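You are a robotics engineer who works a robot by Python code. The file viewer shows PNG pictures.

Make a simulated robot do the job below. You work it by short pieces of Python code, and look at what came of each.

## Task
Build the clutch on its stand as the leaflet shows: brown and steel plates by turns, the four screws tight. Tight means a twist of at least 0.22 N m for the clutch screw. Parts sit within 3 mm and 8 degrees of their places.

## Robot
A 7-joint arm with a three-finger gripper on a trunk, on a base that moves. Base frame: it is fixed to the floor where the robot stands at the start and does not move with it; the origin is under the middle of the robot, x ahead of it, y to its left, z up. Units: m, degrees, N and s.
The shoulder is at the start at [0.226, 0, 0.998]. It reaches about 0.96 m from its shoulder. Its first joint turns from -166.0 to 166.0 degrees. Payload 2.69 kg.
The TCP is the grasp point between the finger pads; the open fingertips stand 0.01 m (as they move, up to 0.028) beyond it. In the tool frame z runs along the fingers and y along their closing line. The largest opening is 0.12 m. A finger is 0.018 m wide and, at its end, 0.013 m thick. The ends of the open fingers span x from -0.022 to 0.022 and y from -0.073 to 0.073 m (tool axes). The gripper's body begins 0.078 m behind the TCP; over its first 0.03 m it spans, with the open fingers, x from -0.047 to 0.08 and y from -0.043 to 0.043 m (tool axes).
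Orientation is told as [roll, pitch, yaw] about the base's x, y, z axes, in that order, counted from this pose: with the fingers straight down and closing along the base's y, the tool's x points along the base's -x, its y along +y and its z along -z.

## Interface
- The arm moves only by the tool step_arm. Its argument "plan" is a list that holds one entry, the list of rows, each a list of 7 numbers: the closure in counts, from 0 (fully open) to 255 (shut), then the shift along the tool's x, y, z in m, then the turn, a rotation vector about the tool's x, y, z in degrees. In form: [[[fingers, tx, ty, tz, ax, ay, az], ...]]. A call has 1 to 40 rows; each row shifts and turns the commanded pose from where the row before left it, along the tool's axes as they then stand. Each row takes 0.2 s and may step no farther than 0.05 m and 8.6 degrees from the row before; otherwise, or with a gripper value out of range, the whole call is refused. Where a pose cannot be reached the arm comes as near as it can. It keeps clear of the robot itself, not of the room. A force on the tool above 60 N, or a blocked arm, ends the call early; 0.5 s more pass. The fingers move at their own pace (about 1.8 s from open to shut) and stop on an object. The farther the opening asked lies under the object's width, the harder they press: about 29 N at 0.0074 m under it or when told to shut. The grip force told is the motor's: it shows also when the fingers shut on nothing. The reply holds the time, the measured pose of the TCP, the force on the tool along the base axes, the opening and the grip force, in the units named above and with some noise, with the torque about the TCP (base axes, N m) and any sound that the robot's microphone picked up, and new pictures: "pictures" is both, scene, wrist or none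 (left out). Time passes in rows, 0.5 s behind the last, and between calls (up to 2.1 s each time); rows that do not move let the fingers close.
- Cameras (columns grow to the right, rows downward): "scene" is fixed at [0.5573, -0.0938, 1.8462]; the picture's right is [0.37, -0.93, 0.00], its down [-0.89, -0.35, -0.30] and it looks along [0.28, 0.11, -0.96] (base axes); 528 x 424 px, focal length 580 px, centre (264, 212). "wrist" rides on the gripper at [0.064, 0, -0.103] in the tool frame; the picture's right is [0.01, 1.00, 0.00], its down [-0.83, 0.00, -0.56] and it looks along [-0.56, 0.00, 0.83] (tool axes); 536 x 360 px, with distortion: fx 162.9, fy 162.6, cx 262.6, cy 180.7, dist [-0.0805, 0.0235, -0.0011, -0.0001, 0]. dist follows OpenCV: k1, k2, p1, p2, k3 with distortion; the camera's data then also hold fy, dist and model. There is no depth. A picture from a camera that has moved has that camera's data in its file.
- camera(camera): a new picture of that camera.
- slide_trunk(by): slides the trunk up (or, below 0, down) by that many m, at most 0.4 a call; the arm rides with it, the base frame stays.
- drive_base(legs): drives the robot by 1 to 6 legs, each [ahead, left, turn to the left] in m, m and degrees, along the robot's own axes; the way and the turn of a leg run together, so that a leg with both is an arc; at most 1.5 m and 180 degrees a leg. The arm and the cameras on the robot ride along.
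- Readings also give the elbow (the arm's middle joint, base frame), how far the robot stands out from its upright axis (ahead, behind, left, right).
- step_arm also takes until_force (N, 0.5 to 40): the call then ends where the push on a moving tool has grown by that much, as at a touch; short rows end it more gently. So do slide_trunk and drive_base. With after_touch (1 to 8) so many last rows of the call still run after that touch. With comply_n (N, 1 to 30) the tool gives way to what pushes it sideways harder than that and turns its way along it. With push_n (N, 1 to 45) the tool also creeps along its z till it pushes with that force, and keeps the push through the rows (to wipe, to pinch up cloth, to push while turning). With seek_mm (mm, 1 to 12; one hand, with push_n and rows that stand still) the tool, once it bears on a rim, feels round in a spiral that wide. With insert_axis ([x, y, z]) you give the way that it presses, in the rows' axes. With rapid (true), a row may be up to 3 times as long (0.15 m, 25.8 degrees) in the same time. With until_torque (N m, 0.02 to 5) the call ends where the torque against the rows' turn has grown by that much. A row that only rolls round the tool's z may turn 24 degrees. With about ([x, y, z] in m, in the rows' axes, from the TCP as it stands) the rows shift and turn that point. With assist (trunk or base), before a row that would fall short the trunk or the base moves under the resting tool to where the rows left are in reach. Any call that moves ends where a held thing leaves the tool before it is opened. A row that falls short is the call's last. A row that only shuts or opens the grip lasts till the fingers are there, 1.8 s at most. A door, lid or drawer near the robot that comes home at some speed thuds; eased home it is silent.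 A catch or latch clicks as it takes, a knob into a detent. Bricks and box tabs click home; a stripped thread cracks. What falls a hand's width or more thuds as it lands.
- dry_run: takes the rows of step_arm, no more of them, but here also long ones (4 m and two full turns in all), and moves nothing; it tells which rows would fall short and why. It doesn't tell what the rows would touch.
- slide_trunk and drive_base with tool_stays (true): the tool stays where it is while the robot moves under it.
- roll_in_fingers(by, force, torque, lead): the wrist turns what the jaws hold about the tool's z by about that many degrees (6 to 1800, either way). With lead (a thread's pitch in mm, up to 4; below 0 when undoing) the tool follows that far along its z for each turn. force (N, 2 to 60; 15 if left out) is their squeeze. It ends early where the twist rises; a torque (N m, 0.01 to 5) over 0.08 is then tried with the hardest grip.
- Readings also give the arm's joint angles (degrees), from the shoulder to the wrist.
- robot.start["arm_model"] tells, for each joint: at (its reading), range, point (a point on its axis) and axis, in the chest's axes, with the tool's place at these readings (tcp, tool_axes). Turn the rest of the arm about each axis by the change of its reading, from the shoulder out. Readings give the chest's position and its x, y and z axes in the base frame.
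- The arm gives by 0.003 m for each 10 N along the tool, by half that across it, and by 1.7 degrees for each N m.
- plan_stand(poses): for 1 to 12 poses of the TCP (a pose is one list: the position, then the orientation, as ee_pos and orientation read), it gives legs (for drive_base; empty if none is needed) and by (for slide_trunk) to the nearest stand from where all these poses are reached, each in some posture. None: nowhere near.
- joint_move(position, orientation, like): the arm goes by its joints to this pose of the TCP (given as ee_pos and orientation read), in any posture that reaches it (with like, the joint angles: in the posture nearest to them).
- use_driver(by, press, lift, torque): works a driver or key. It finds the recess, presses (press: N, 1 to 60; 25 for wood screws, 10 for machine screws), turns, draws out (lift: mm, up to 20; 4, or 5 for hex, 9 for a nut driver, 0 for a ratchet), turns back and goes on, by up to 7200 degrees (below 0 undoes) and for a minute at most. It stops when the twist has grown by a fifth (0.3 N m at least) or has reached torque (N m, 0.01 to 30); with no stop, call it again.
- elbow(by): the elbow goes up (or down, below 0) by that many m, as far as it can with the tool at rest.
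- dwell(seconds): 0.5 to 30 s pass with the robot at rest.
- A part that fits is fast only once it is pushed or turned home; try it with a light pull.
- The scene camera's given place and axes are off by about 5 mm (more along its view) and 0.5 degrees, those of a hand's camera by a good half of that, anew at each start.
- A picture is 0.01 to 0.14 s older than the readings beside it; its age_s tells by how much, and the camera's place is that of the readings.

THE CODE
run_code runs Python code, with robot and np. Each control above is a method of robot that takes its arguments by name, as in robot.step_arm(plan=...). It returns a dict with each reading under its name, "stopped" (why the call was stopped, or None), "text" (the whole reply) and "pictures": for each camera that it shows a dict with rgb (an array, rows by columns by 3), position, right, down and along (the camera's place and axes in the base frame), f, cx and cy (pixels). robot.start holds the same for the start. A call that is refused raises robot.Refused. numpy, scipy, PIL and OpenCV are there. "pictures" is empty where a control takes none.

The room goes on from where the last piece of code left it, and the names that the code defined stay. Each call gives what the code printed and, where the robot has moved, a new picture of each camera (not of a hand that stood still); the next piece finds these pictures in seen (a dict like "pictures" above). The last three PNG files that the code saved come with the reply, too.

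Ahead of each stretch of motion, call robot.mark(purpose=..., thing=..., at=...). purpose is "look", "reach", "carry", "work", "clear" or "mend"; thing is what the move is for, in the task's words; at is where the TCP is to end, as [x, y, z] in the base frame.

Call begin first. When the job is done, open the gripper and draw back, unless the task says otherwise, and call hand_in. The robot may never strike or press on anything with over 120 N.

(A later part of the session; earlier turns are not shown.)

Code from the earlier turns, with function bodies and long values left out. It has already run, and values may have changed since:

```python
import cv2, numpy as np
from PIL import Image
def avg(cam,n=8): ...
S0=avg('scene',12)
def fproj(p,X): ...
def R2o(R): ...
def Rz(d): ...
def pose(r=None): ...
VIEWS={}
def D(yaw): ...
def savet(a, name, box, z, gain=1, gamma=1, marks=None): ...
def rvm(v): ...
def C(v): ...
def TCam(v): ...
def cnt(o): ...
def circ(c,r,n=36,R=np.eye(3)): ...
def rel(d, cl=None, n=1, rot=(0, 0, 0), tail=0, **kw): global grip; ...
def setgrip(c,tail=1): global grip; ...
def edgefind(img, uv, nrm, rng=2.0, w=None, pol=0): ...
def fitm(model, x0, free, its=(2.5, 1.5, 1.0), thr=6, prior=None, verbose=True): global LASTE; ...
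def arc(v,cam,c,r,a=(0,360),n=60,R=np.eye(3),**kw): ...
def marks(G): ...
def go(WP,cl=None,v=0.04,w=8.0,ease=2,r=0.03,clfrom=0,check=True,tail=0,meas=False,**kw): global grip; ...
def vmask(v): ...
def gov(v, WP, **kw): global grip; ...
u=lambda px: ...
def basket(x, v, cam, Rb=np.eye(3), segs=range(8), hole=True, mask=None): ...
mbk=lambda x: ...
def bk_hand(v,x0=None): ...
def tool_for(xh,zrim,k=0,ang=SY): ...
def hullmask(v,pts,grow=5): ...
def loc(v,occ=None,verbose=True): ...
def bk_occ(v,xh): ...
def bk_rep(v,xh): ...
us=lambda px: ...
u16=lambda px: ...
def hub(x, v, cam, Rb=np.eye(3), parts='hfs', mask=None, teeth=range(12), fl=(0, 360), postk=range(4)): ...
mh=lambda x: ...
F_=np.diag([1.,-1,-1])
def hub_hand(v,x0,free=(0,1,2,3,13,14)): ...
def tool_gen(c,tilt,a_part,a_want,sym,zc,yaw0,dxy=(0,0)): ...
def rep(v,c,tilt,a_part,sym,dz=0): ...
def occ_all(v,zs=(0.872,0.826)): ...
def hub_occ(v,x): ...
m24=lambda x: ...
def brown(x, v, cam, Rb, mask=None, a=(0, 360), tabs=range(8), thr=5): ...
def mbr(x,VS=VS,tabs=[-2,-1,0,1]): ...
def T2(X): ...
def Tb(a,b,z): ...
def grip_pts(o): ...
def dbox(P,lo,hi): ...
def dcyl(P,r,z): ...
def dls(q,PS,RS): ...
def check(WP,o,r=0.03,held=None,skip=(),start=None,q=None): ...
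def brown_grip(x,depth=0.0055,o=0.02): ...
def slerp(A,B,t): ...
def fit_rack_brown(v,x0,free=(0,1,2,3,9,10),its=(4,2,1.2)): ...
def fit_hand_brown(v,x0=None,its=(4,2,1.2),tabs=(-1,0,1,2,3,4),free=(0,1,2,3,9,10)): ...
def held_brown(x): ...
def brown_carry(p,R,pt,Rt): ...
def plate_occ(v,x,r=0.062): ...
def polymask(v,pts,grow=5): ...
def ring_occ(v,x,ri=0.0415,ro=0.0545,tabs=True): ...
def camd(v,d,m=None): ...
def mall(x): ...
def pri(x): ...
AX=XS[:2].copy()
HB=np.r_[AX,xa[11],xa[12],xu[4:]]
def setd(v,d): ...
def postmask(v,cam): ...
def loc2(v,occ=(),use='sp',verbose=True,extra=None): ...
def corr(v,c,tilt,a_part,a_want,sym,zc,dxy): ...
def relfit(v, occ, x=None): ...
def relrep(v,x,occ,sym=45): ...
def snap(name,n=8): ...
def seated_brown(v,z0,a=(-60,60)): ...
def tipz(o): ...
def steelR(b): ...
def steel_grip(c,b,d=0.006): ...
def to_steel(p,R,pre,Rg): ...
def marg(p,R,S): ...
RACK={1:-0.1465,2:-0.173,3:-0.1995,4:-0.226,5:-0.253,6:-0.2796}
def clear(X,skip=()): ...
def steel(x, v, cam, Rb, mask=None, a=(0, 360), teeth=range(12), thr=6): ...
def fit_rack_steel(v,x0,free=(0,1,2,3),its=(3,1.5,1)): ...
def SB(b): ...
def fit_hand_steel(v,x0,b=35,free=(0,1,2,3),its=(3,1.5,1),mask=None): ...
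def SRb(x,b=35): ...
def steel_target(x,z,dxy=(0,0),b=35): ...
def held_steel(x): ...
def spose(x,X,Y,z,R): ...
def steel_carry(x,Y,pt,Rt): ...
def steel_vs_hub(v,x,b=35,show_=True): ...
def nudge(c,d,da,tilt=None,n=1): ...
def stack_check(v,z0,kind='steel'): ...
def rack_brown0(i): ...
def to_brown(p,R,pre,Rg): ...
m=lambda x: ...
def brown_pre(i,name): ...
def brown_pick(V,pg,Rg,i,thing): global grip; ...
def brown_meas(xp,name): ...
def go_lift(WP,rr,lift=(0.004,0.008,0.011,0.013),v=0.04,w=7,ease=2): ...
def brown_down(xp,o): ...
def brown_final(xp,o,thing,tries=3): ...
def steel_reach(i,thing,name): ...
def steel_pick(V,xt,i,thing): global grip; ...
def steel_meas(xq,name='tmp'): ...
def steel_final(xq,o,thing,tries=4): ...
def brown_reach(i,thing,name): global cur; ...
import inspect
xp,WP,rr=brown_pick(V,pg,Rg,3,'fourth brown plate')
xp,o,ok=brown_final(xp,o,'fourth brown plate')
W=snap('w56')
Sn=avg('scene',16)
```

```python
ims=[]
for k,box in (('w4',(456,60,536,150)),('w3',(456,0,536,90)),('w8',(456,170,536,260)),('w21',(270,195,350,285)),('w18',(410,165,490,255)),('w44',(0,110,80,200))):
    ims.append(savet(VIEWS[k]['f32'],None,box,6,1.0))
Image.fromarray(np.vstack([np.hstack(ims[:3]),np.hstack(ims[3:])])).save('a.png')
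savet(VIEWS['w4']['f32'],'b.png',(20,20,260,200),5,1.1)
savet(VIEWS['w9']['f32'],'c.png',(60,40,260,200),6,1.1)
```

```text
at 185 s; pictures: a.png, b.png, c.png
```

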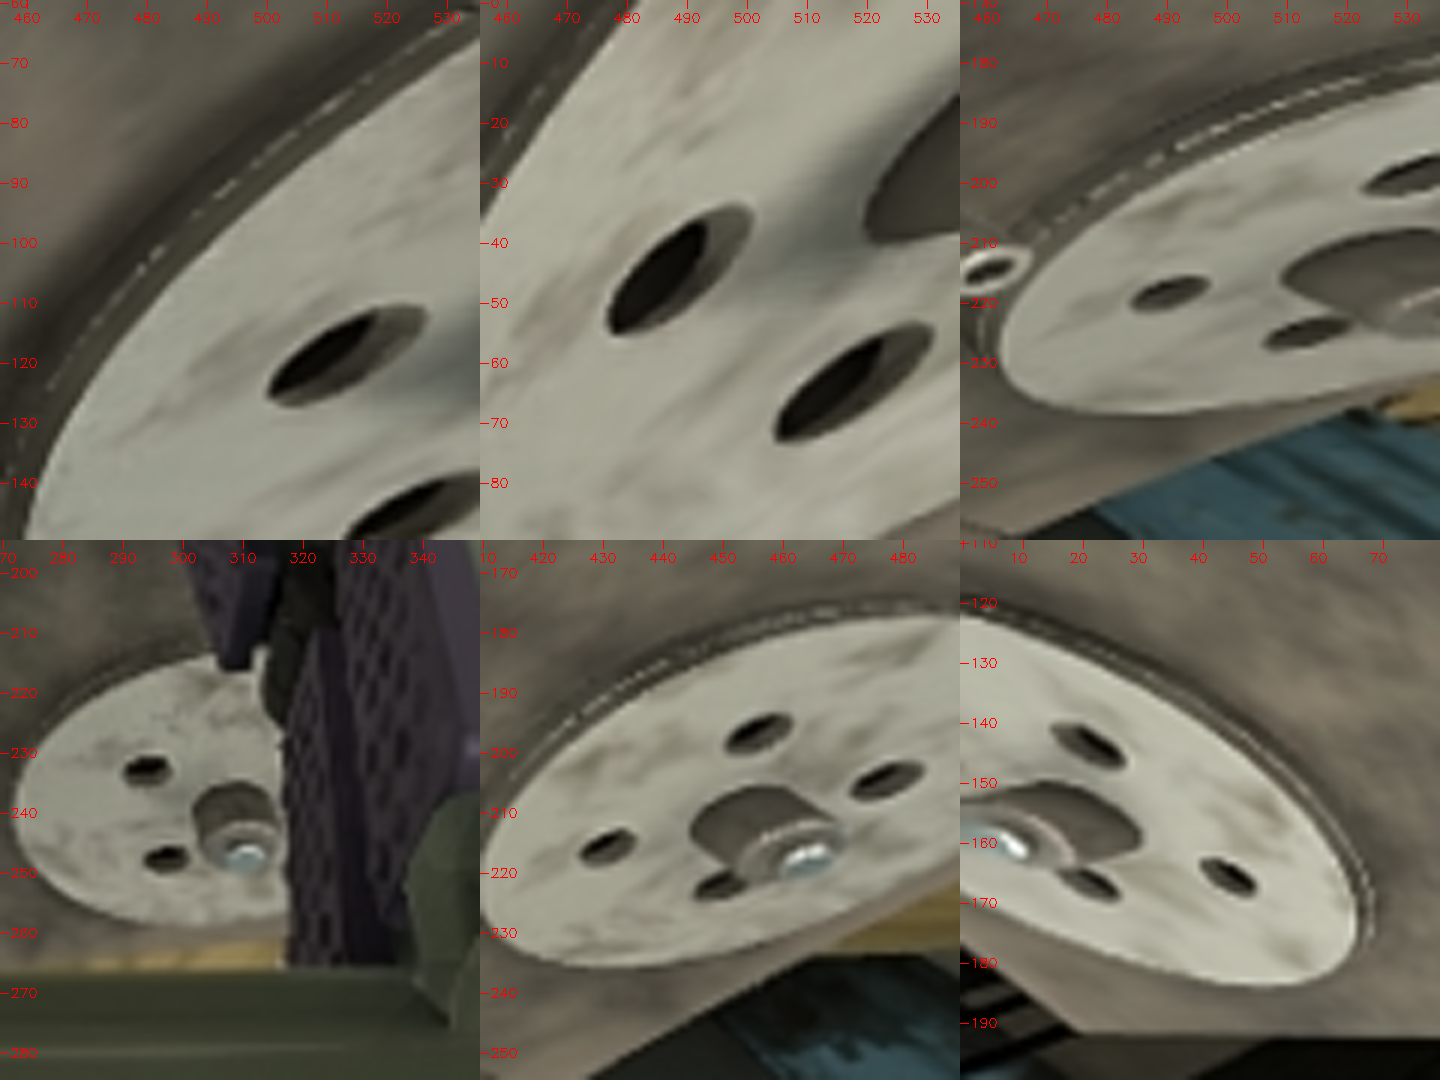

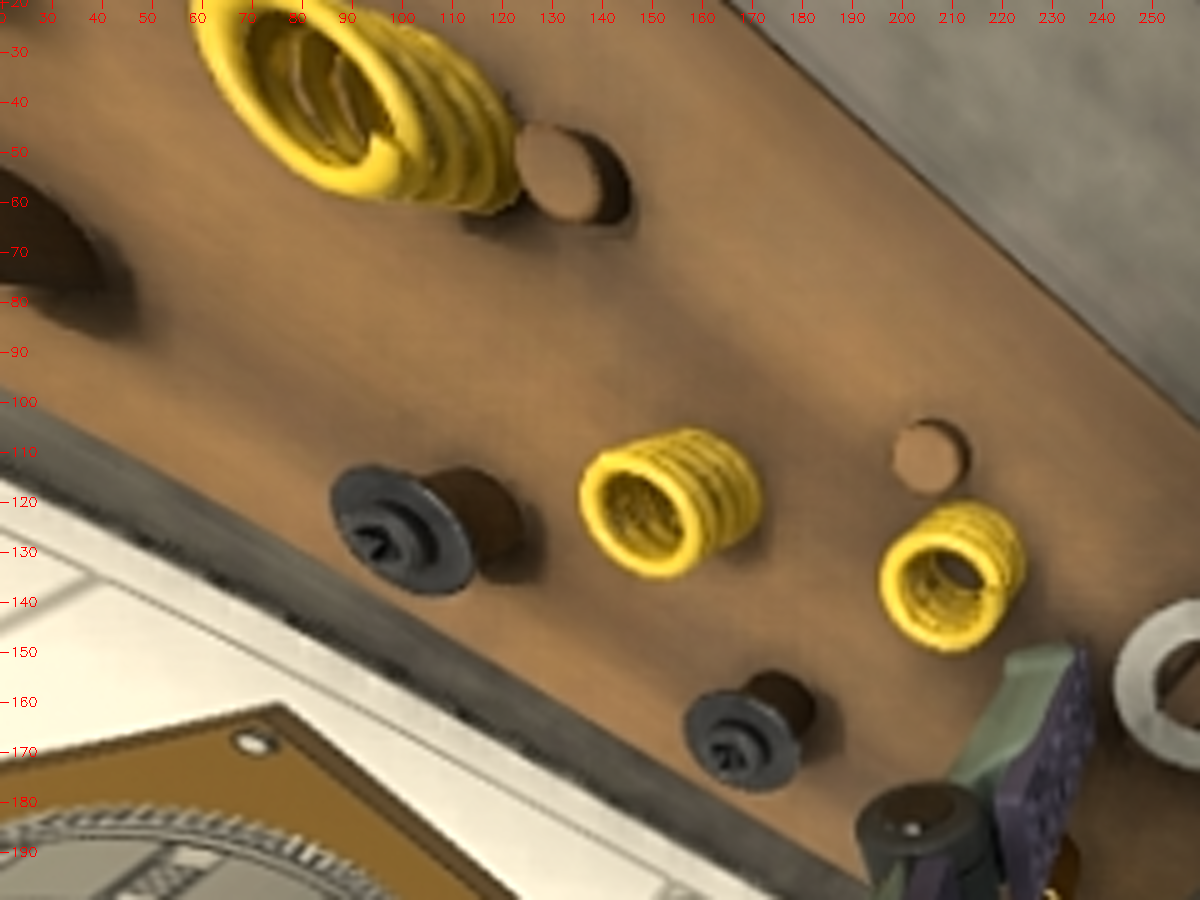

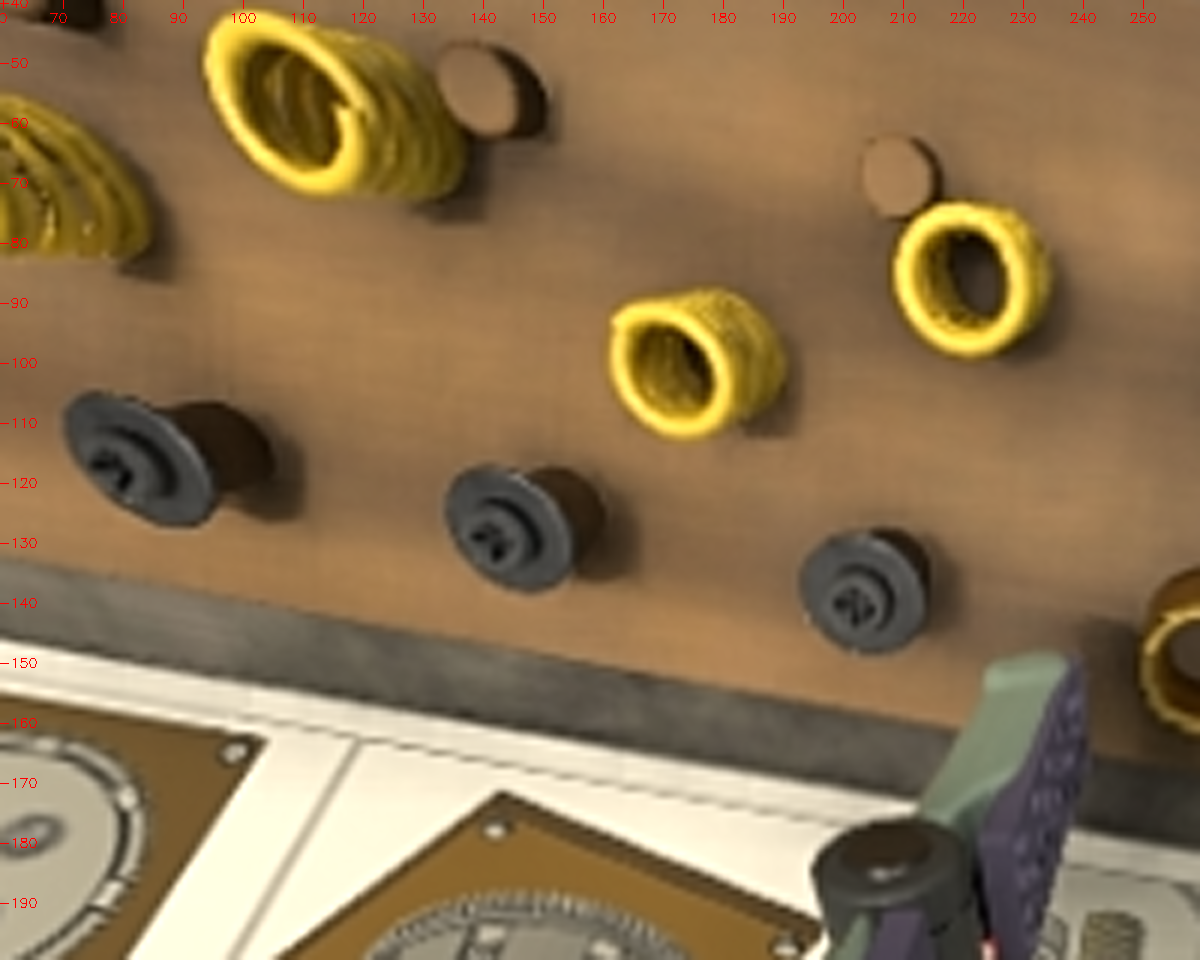

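```python
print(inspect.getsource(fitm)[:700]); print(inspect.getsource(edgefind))
def pp(x,v,cam,Rb=np.eye(3),mask=None,holes=range(4),a=(0,360),n=72):
    # x: cx,cy,ztop,ang/1000,4 rpost,5 rhole,6 R
    c=np.array(x[:3]);mask=vmask(v) if mask is None else mask
    G=[arc(v,cam,c,x[6],a,n=n,R=Rb,pol=-1,mask=mask,thr=6)]
    for k in holes: G.append(arc(v,cam,c+Rb@Rz(x[3]*1000+90*k)@[x[4],0,0],x[5],n=16,R=Rb,pol=1,mask=mask,thr=6))
    return G
S0v=S0 if isinstance(S0,dict) else VIEWS[S0]
vs=[VIEWS[k] for k in('w16','w17','w18','w5','w8','w44','w50','w22','w20')]+[S0v]
x0=np.array([0.714,0.293,0.807,0.0555,0.026,0.006,0.054])
def kmask(v,x): 
    cam=C(v);return vmask(v)&hullmask(v,[fproj(cam,np.vstack([circ([x[0],x[1],z],0.0105) for z in(x[2],x[2]+0.018)]))],3)
ms=[kmask(v,x0) for v in vs]
mod=lambda x:sum([pp(x,v,C(v),mask=m_k) for v,m_k in zip(vs,ms)],[])
xpp=fitm(mod,x0,range(7),its=(4,3,1.5,1))
ims=[]
for k,box in (('w4',(456,60,536,150)),('w8',(456,170,536,260)),('w21',(270,195,350,285)),('w18',(410,165,490,255)),('w44',(0,110,80,200))):
    v=VIEWS[k];ims.append(savet(v['f32'],None,box,6,1.0,marks=marks(pp(xpp,v,C(v)))+[fproj(C(v),circ([xpp[0],xpp[1],0.80],0.054,72))]))
ims.append(savet(S0v['f32'],None,(70,185,150,275),6,marks=marks(pp(xpp,S0v,C(S0v)))))
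Image.fromarray(np.vstack([np.hstack(ims[:3]),np.hstack(ims[3:])])).save('a.png')
```

```text
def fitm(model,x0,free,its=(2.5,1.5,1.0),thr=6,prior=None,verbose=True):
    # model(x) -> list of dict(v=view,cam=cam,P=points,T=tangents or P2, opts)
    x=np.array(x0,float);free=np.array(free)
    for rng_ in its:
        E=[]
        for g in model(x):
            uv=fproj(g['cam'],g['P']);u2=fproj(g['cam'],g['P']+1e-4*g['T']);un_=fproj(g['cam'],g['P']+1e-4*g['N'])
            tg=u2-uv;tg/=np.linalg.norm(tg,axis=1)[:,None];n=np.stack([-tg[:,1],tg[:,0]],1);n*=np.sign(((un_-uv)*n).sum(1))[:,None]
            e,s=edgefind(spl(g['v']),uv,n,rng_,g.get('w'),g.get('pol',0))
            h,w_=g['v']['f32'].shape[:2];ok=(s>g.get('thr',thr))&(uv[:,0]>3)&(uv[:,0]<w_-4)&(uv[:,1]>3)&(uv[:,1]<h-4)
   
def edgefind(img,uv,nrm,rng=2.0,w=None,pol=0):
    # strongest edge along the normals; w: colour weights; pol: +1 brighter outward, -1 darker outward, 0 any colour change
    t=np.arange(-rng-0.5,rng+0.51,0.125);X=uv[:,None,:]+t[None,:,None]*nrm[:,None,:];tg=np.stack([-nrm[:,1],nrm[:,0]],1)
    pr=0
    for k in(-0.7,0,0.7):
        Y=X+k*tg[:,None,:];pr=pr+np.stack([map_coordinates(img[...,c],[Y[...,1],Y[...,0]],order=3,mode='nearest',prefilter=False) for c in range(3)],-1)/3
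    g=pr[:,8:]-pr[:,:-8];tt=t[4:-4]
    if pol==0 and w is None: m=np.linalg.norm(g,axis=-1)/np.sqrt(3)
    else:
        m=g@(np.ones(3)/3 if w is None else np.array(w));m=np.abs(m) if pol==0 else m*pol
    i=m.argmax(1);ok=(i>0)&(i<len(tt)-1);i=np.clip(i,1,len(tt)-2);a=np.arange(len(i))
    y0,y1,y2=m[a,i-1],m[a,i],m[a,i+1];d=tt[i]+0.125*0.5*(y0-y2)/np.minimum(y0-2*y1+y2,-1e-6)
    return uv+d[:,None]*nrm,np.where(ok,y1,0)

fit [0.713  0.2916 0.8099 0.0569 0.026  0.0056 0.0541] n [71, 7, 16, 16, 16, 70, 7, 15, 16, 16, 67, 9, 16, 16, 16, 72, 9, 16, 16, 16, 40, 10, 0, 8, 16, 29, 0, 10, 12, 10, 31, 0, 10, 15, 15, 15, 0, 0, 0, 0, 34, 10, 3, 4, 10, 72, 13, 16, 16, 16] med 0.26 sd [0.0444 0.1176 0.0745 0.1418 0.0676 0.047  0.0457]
at 185 s; pictures: a.png
```

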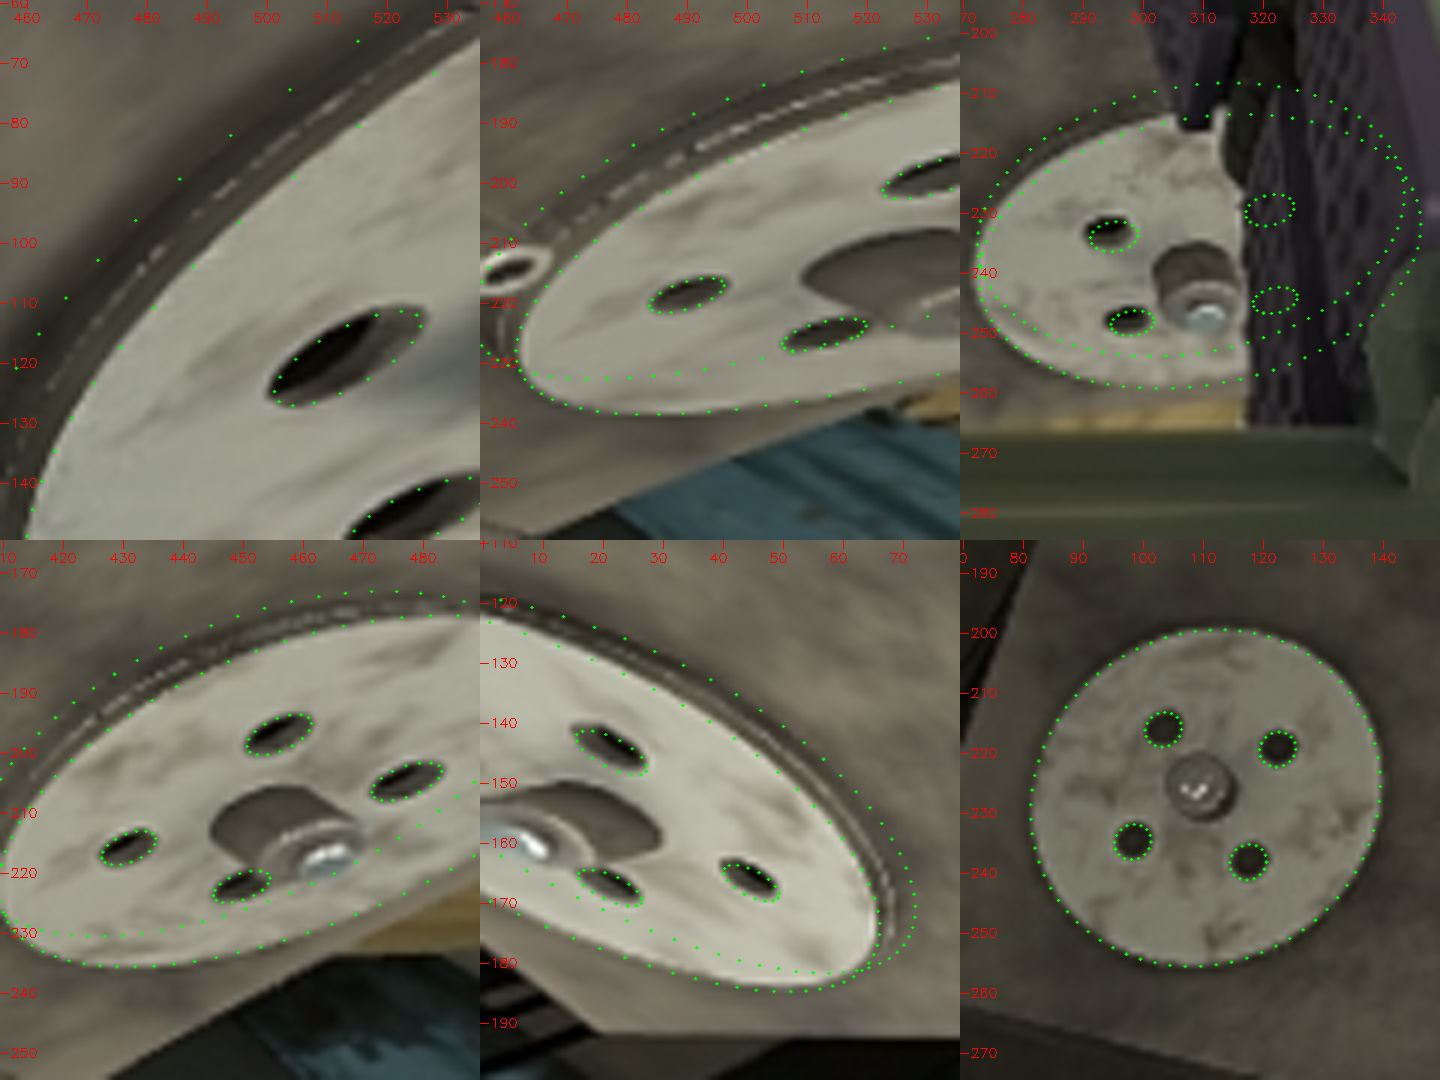

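```python
W=VIEWS['w56']
hb=fitm(lambda x:hub(x,W,C(W),parts='h'),HB,[0,1,3],its=(2,1))
RACK.clear()
p,R=pose();PPc=xpp[:2].copy();yw=191.9
WP=[(p+[0,0,0.035],R),(np.r_[0.80,0.0,0.955],D(190)),(np.r_[PPc+[0.01,-0.04],0.915],D(yw)),(np.r_[PPc,0.85],D(yw))]
check(WP,0.026,skip=('pp',))
robot.mark(purpose='reach',thing='pressure plate',at=[float(PPc[0]),float(PPc[1]),0.8186])
go(WP,0,clfrom=0.25,meas=True)
V=snap('w57');mk=kmask(V,xpp)
xa=fitm(lambda x:pp(x,V,C(V),mask=mk),xpp,[0,1,2,3],its=(4,2,1))
xa2=fitm(lambda x:pp(x,V,C(V),mask=mk),xa,[0,1,2,3,5],its=(1,))
savet(V['f32'],'a.png',(170,60,360,230),6,marks=marks(pp(xa,V,C(V))))
```

```text
fit [ 0.8049 -0.0302  0.8961  0.0535  0.0261  0.0028  0.0484  0.0535  0.0279  0.0411  0.0051  0.0341  0.028 ] n [14, 16, 0, 12] med 0.2 sd [0.0919 0.0875 0.2031]
{('hand', 'basket'): (13, 0.0), ('hand', 'posts'): (0, 0.0), ('hand', 'bench'): (21, 0.97)}
q end [-113.   91.   83.   99.   88.   96.    1.] min margin 14 elbow z min 1.011
t 188.1 p [0.7136, 0.2915, 0.8497] o [-0.4, 0.0, -168.3] F [0.3, -1.0, -1.2] T [0.02, 0.0, 0.0] open 0.12 gf 0.1 
  q [-113.1, 93.8, 85.3, 99.9, 85.8, 93.9, 1.2] elbow [0.3737, 0.1738, 1.0603] {}
  err mm [ 0.6 -0.1 -0.3] cmd-meas [-0.1  0.2 -0.2]
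fit [0.713  0.2914 0.8088 0.0566 0.026  0.0056 0.0541] n [72, 16, 16, 16, 16] med 0.16 sd [0.0609 0.0506 0.1155 0.2787]
fit [0.713  0.2914 0.8088 0.057  0.026  0.006  0.0541] n [72, 16, 16, 16, 16] med 0.1 sd [0.0574 0.0433 0.1098 0.1445 0.0498]
at 188 s; pictures: scene, wrist, a.png
```

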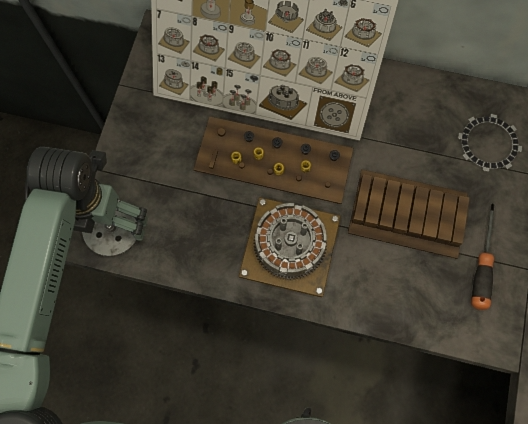

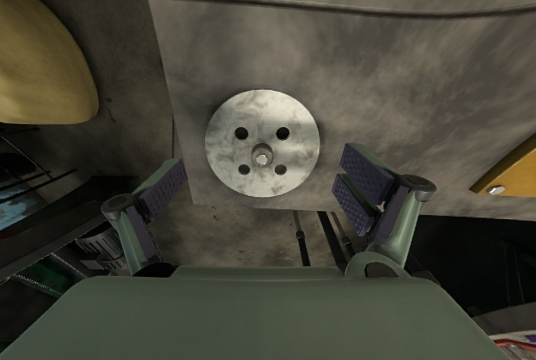

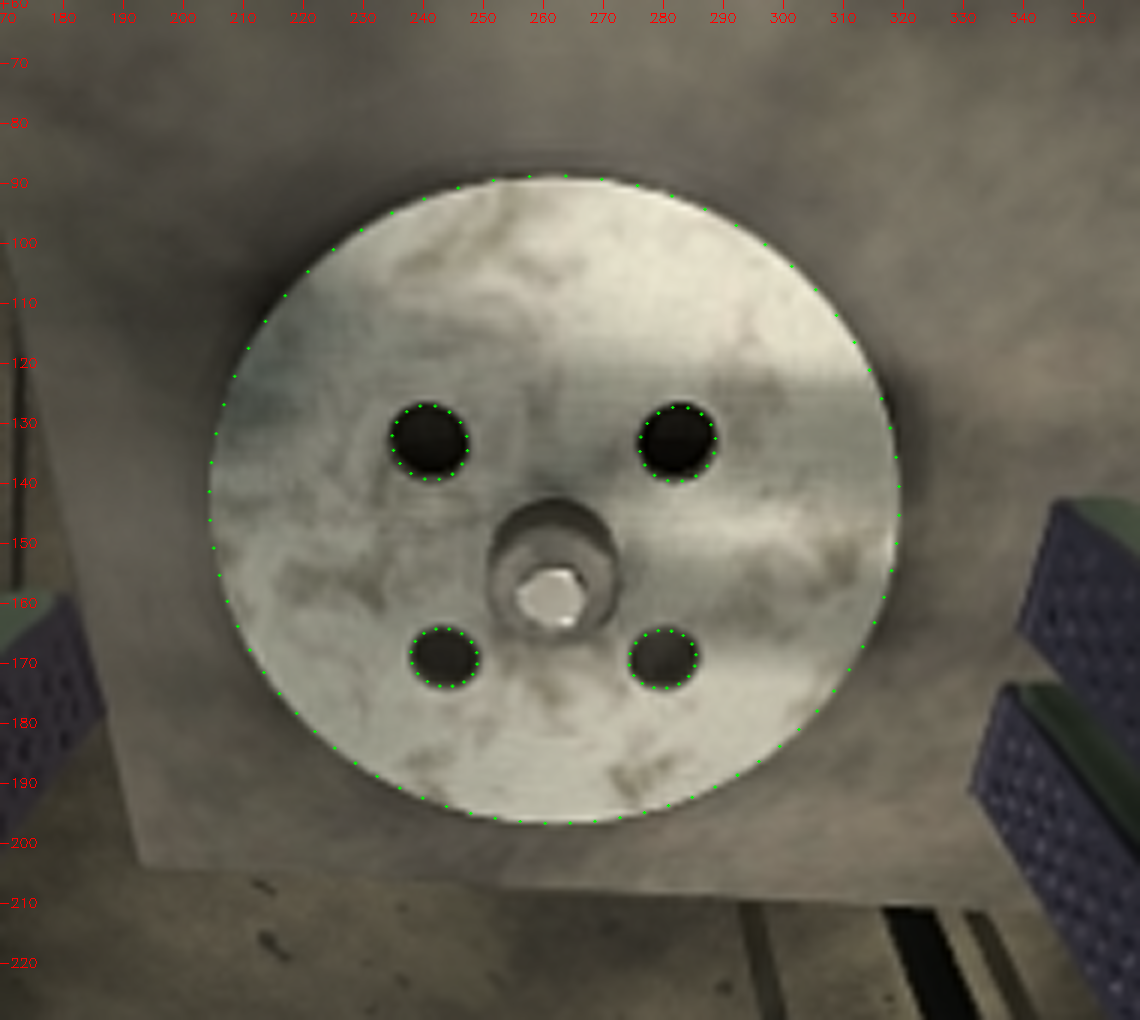

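```python
xa=xa2.copy();xa[6]=0.054
gov(V,[(np.r_[xa[:2],xa[2]+0.0094],D(191.9))],vel=0.012,ease=1)
V=snap('w58');mk=kmask(V,xa)
xb=fitm(lambda x:pp(x,V,C(V),mask=mk),xa,[0,1,2,3],its=(3,1.5,1))
p,R=V['ee'];print('plate in tool',(R.T@(xb[:3]-p)*1e3).round(2),'tip depth',(tipz(0.108)-(R.T@(xb[:3]-p))[2])*1e3)
```

```text
t 189.4 p [0.7134, 0.2909, 0.8205] o [0.0, 0.3, -167.8] F [0.1, 0.0, -0.1] T [-0.02, 0.01, -0.02] open 0.12 gf 0.2 
  q [-113.3, 91.7, 87.7, 100.3, 87.8, 91.7, 0.9] elbow [0.3693, 0.1733, 1.0431] {}
fit [0.7136 0.2911 0.8092 0.057  0.026  0.006  0.054 ] n [72, 16, 14, 16, 16] med 0.12 sd [0.0485 0.0394 0.0824 0.1305]
plate in tool [ 0.21 -0.16 11.34] tip depth 3.742194443315883
at 189 s; pictures: scene, wrist
```

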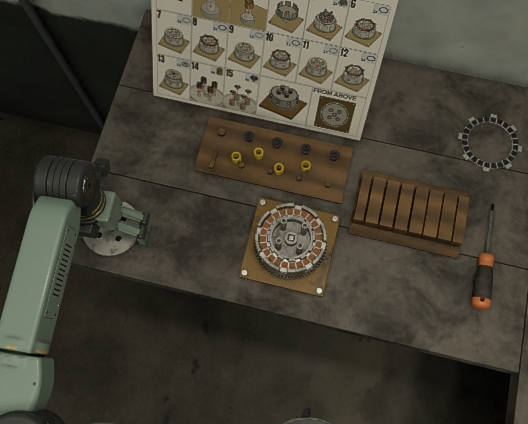

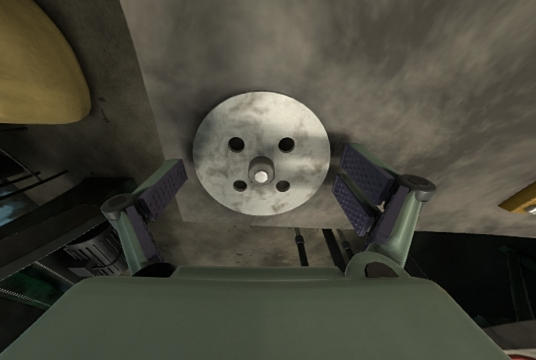

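```python
rel([0,0,-0.0017],cl=cnt(0.114),n=1)
setgrip(cnt(0.098),2)
V=snap('w59');
def pp_hand(v,x0,free=(0,1,2,3),its=(3,1.5,1),verbose=True):
    cam=TCam(v)
    mk=vmask(v)&hullmask(v,[fproj(cam,np.vstack([circ([x0[0],x0[1],z],0.0105) for z in(x0[2],x0[2]-0.018)]))],3)
    return fitm(lambda x:pp(x,v,cam,rvm([x[7],x[8],0])@F_,mask=mk),x0,free,its=its,verbose=verbose)
print(F_)
xh=pp_hand(V,np.array([0,0,0.0095,0.045,0.026,0.006,0.054,0,0]))
xh=pp_hand(V,xh,(0,1,2,3,7,8),(1.5,1))
savet(V['f32'],'a.png',(160,70,380,240),5,marks=marks(pp(xh,V,TCam(V),rvm([xh[7],xh[8],0])@F_)))
```

```text
t 190.0 p [0.7128, 0.2913, 0.8181] o [0.0, 0.3, -167.8] F [-0.5, -0.7, 0.0] T [0.01, 0.0, 0.01] open 0.1138 gf 0.0 
  q [-113.5, 91.5, 88.0, 100.5, 88.1, 91.5, 0.8] elbow [0.3677, 0.1782, 1.0416] {}
t 191.0 p [0.7128, 0.2913, 0.8183] o [-0.1, 0.3, -167.8] F [-0.4, 0.0, 1.0] T [0.05, -0.01, 0.01] open 0.1074 gf 27.4 
  q [-113.5, 91.5, 87.9, 100.5, 88.1, 91.5, 0.8] elbow [0.3677, 0.1782, 1.0416] {'mean force': [-0.21, 0.17, 0.14]}
[[ 1.  0.  0.]
 [ 0. -1.  0.]
 [ 0.  0. -1.]]
fit [ 0.001  -0.0001  0.0085  0.0448  0.026   0.006   0.054   0.      0.    ] n [57, 16, 14, 14, 16] med 0.11 sd [0.048  0.0418 0.0836 0.1234]
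fit [ 0.001  -0.0001  0.0085  0.0448  0.026   0.006   0.054   0.0007  0.0005] n [57, 16, 14, 14, 16] med 0.1 sd [0.0482 0.0483 0.114  0.1274 2.6864 2.9753]
at 191 s; pictures: scene, wrist, a.png
```

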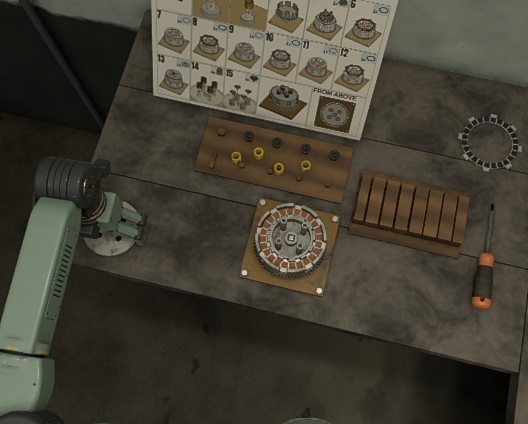

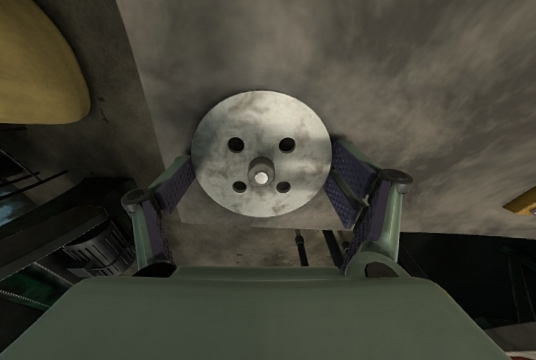

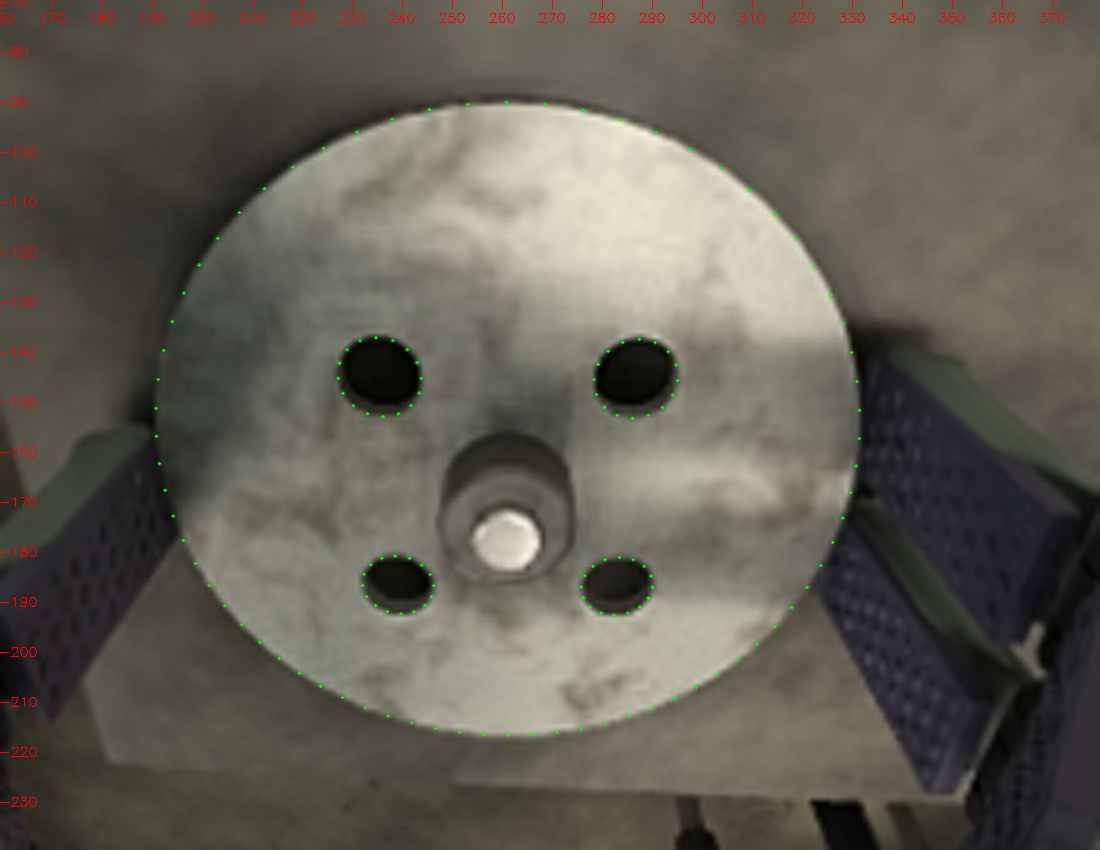

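```python
HB[3]=0.0534
pt,Rt=tool_gen(xh[:3],xh[7:9],xh[3]*1000,53.4,90,0.9045,188)
print(pt,R2o(Rt))
p,R=pose()
WP=[(p+[0,0,0.05],R),(np.r_[0.75,0.17,0.935],D(190)),(pt+[-0.008,0.03,0.022],Rt),(pt+[0,0,0.012],Rt),(pt,Rt)]
held=np.vstack([circ([0,0,z],0.054) for z in(0.0085,0.0165)]+[circ([0,0,0.0125],r) for r in(0.01,0.025,0.04)])
check(WP,0.108,held=held,skip=('pp',))
robot.mark(purpose='carry',thing='pressure plate',at=[float(pt[0]),float(pt[1]),0.8875])
go_lift(WP,0.03)
V=snap('w60')
xh=pp_hand(V,xh,(0,1,2,3,7,8),(1.5,1))
def pp_occ(v,x):
    Rb=rvm([x[7],x[8],0])@F_
    return [cv2.convexHull(fproj(TCam(v),np.vstack([circ(x[:3]+[0,0,d],0.0545,48,Rb) for d in(0,0.008)])).astype(np.float32))[:,0]]
G=loc2(V,pp_occ(V,xh),'s')
def pp_rep(v,x):
    p,R=v['ee'];Rb=R@rvm([x[7],x[8],0])@F_;c=p+R@x[:3];d=Rb@Rz(x[3]*1000)[:,0]
    a=(np.degrees(np.arctan2(d[1],d[0]))-HB[3]*1000+45)%90-45
    print('plate off mm',((c[:2]-AX)*1e3).round(2),'top z',c[2].round(4),'ang',round(a,2),'axis',Rb[:,2].round(4));return dict(c=c,a=a,n=Rb[:,2])
o=pp_rep(V,xh)
savet(V['f32'],'a.png',(160,50,380,240),5,marks=marks(G)+marks(hub(HB,V,C(V),parts='h')))
```

```text
[ 0.8039 -0.0305  0.913 ] [   0.0385   -0.0259 -171.38  ]
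{('hand', 'bench'): (14, 0.0), ('held', 'bench'): (12, 0.0), ('hand', 'posts'): (20, 0.91), ('held', 'posts'): (4, 0.97), ('hand', 'basket'): (26, 0.97), ('held', 'basket'): (24, 0.97)}
q end [-91. 106.  77. 129.  70.  90. -48.] min margin 17 elbow z min 1.014
t 194.7 p [0.8045, -0.0303, 0.9119] o [0.3, -0.2, -171.4] F [-0.3, 0.3, -2.2] T [0.0, 0.01, 0.03] open 0.1074 gf 27.6 
  q [-91.3, 105.8, 77.2, 129.3, 69.4, 89.4, -48.2] elbow [0.5076, 0.1768, 1.1418] {}
fit [ 0.0011 -0.0001  0.0085  0.0449  0.026   0.006   0.054   0.0006 -0.0009] n [47, 16, 12, 14, 15] med 0.12 sd [0.0753 0.0566 0.1573 0.1378 3.37   3.2543]
loc d mm [0.4  0.48 0.68] deg [ 0.01 -0.   -0.09] n 63
plate off mm [1.11 0.65] top z 0.9041 ang -0.02 axis [0.0035 0.005  1.    ]
at 195 s; pictures: scene, wrist, a.png
```

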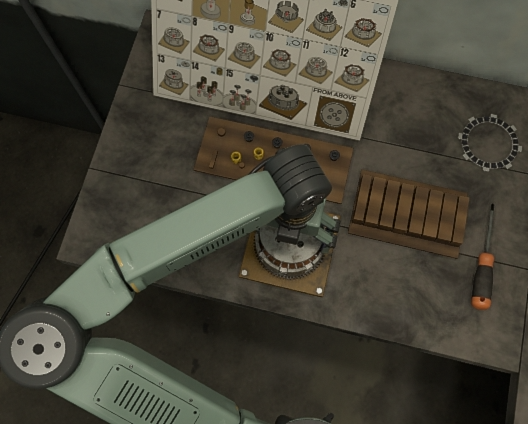

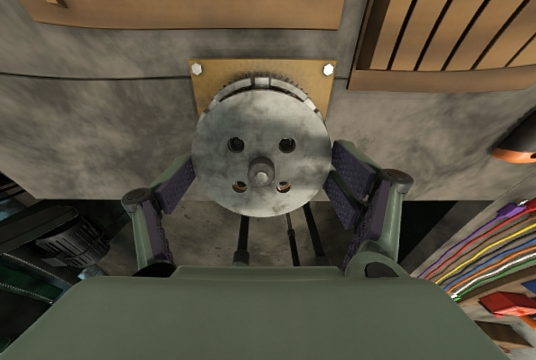

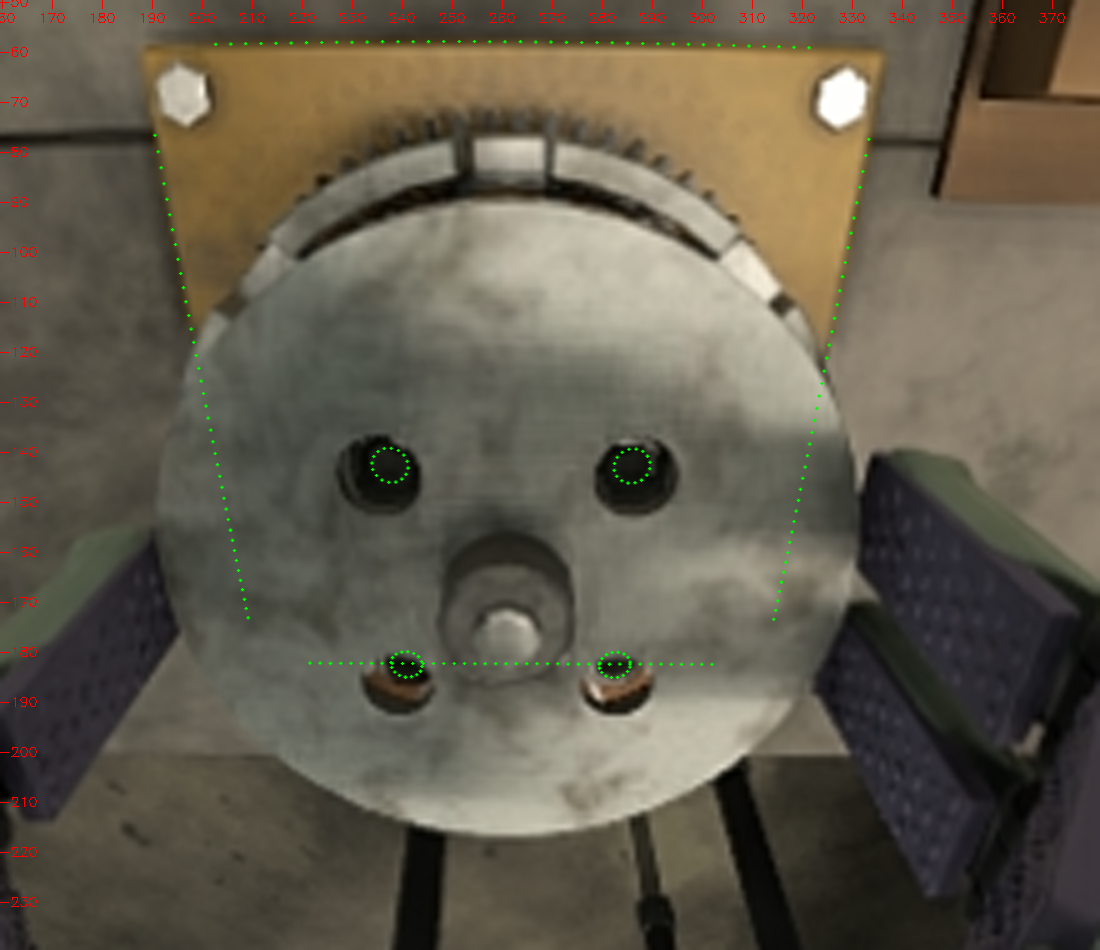

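```python
V=snap('w60',24);G=loc2(V,pp_occ(V,xh),'sb');o=pp_rep(V,xh)
cam=C(V);mks=marks(hub(HB,V,cam,parts='h'))+[fproj(cam,circ(c_,0.0052,30)) for c_ in circ(np.r_[AX,0.896],0.026,4,Rz(53.4))]
a=savet(V['f32'],None,(220,128,305,200),11,2.2,0.7);b=savet(V['f32'],None,(220,128,305,200),11,2.2,0.7,marks=mks)
Image.fromarray(np.hstack([a,b])).save('a.png')
```

```text
loc d mm [0.87 0.66 0.94] deg [-0.07  0.25 -0.07] n 113
plate off mm [1.54 0.82] top z 0.9044 ang 0.0 axis [0.0079 0.0065 0.9999]
at 195 s; pictures: a.png
```

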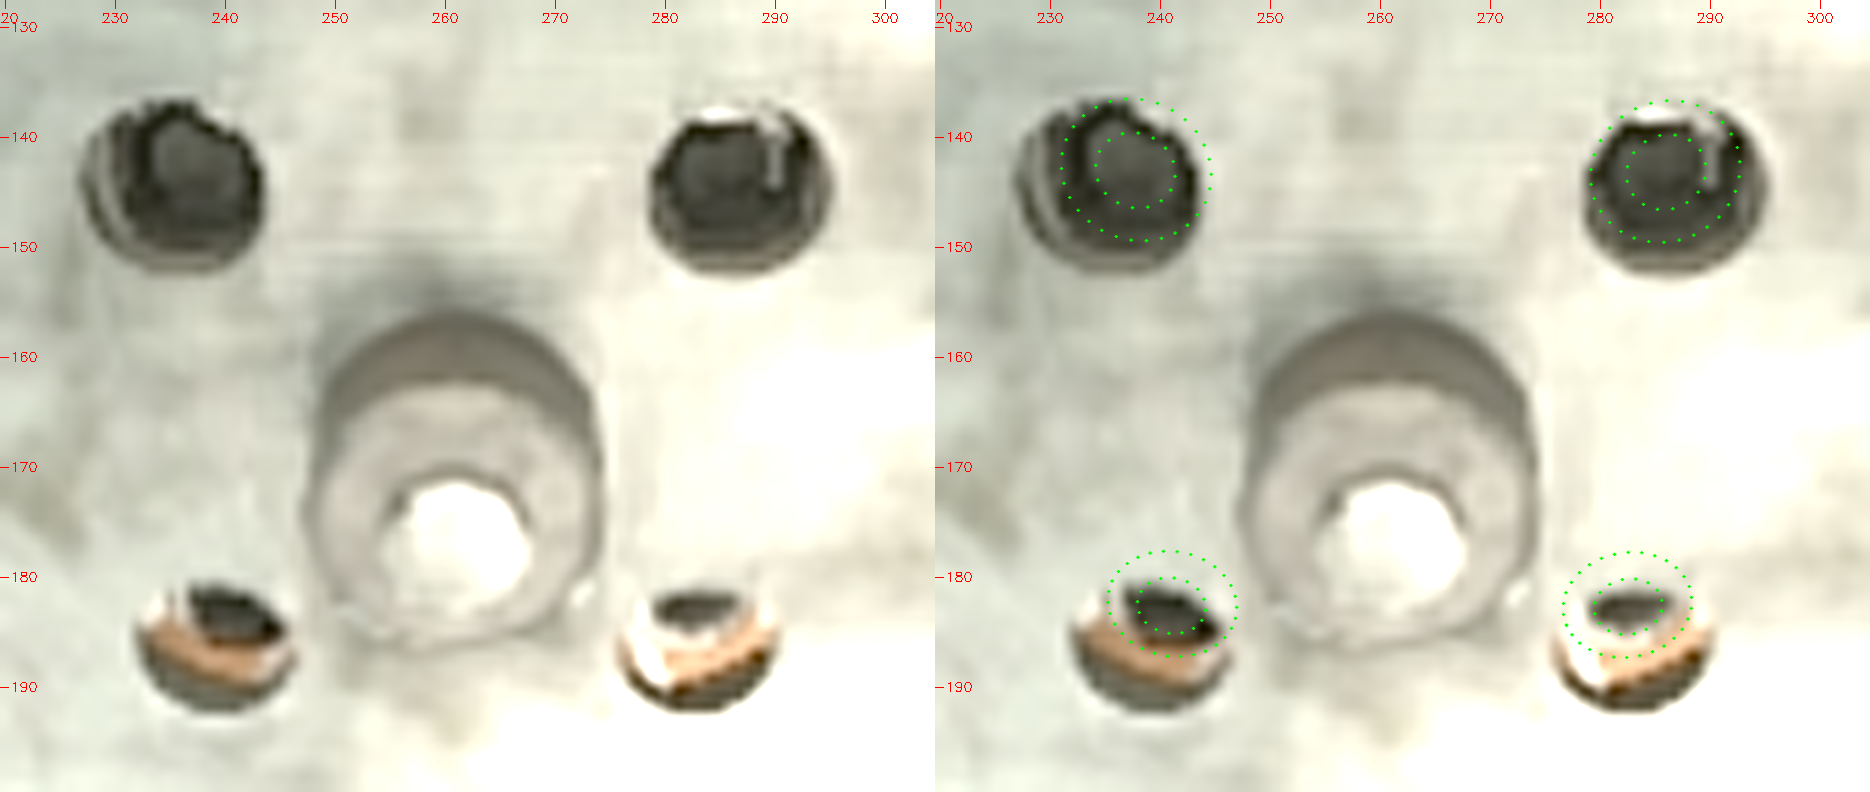

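```python
nudge(o['c'],[-1.1,-0.65,-2.3],0,n=1)
V=snap('w61',16);G=loc2(V,pp_occ(V,xh),'s');o=pp_rep(V,xh);G=loc2(V,pp_occ(V,xh),'sb');o=pp_rep(V,xh)
def ppshow(V):
    cam=C(V);mks=marks(hub(HB,V,cam,parts='h'))+[fproj(cam,circ(c_,0.0052,30)) for c_ in circ(np.r_[AX,0.896],0.026,4,Rz(53.4))]
    a=savet(V['f32'],None,(220,128,305,200),11,2.0,0.7);b=savet(V['f32'],None,(220,128,305,200),11,2.0,0.7,marks=mks)
    Image.fromarray(np.hstack([a,b])).save('a.png')
ppshow(V)
```

```text
t 195.2 p [0.8043, -0.0306, 0.9115] o [0.3, -0.2, -171.4] F [0.0, 0.2, -1.2] T [0.04, 0.01, 0.04] open 0.1074 gf 27.1 
  q [-91.4, 105.7, 77.3, 129.7, 69.6, 89.3, -48.4] elbow [0.5039, 0.1775, 1.1372] {}
loc d mm [-0.78  0.22 -0.83] deg [ 0.01  0.01 -0.07] n 65
plate off mm [-0.27  0.1 ] top z 0.9022 ang 0.0 axis [0.0038 0.0051 1.    ]
loc d mm [-0.42  0.39 -0.52] deg [-0.06  0.21 -0.06] n 128
plate off mm [0.06 0.25] top z 0.9025 ang 0.01 axis [0.0074 0.0063 1.    ]
at 195 s; pictures: scene, wrist, a.png
```

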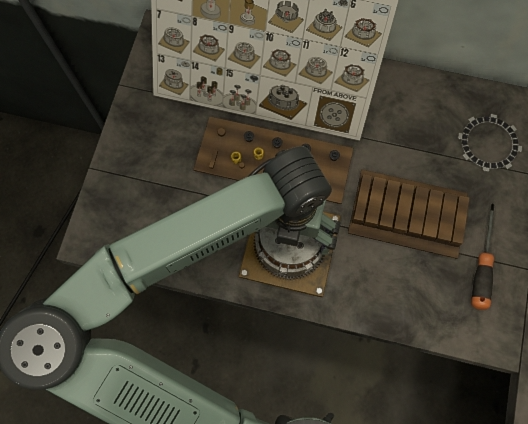

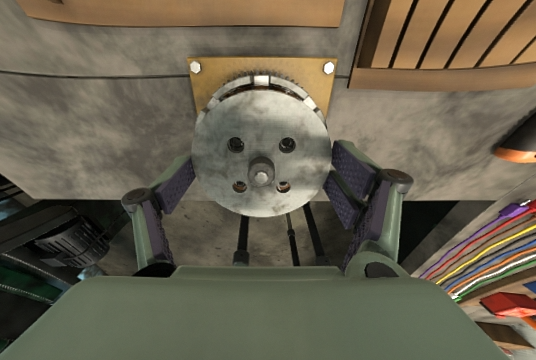

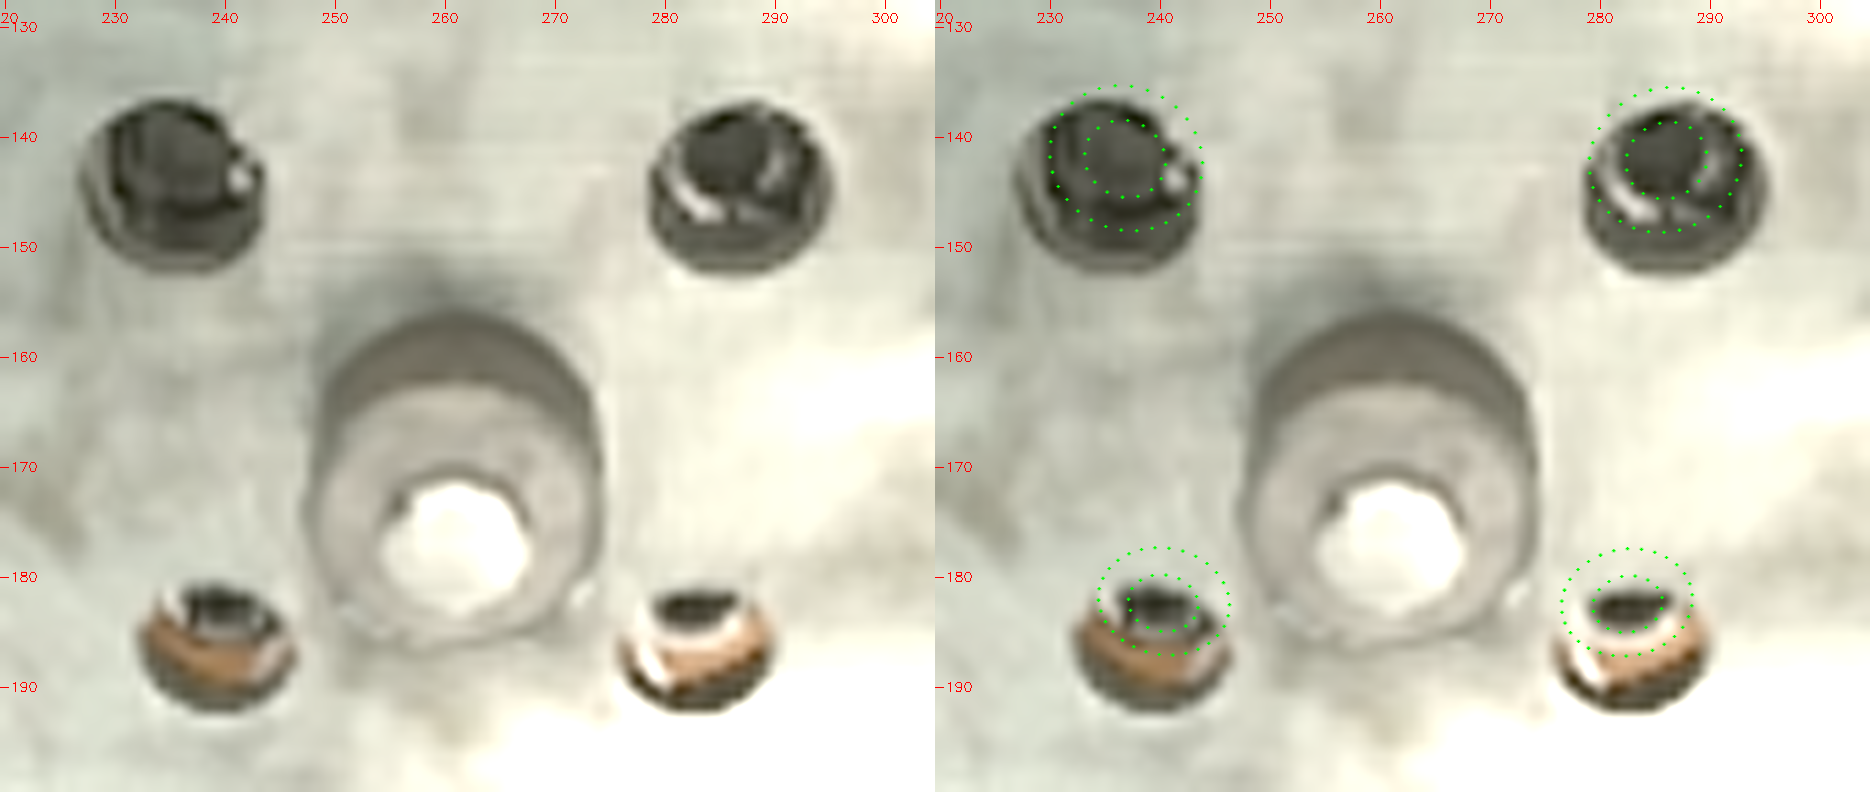

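```python
rel([0,0,-0.0228],n=8,comply_n=2.5,until_force=5)
V=snap('w62',8);xh=pp_hand(V,xh,(0,1,2,3,7,8),(1.5,1));G=loc2(V,pp_occ(V,xh),'s');o=pp_rep(V,xh)
```

```text
t 197.2 p [0.8029, -0.0297, 0.8885] o [0.3, -0.2, -171.4] F [0.9, 0.4, -2.0] T [-0.06, 0.0, -0.01] open 0.1074 gf 27.3 
  q [-91.2, 104.4, 80.5, 130.8, 72.6, 87.5, -48.9] elbow [0.5084, 0.1785, 1.1287] {}
fit [ 0.0011 -0.0001  0.0086  0.0447  0.026   0.006   0.054   0.0008 -0.0045] n [52, 8, 9, 7, 10] med 0.13 sd [0.0599 0.069  0.1638 0.1853 3.6188 3.8644]
loc d mm [ 0.52 -0.33 -0.89] deg [-0.   0.  -0.1] n 62
plate off mm [-0.35  0.45] top z 0.879 ang -0.16 axis [0.0072 0.0056 1.    ]
at 197 s; pictures: scene, wrist
```

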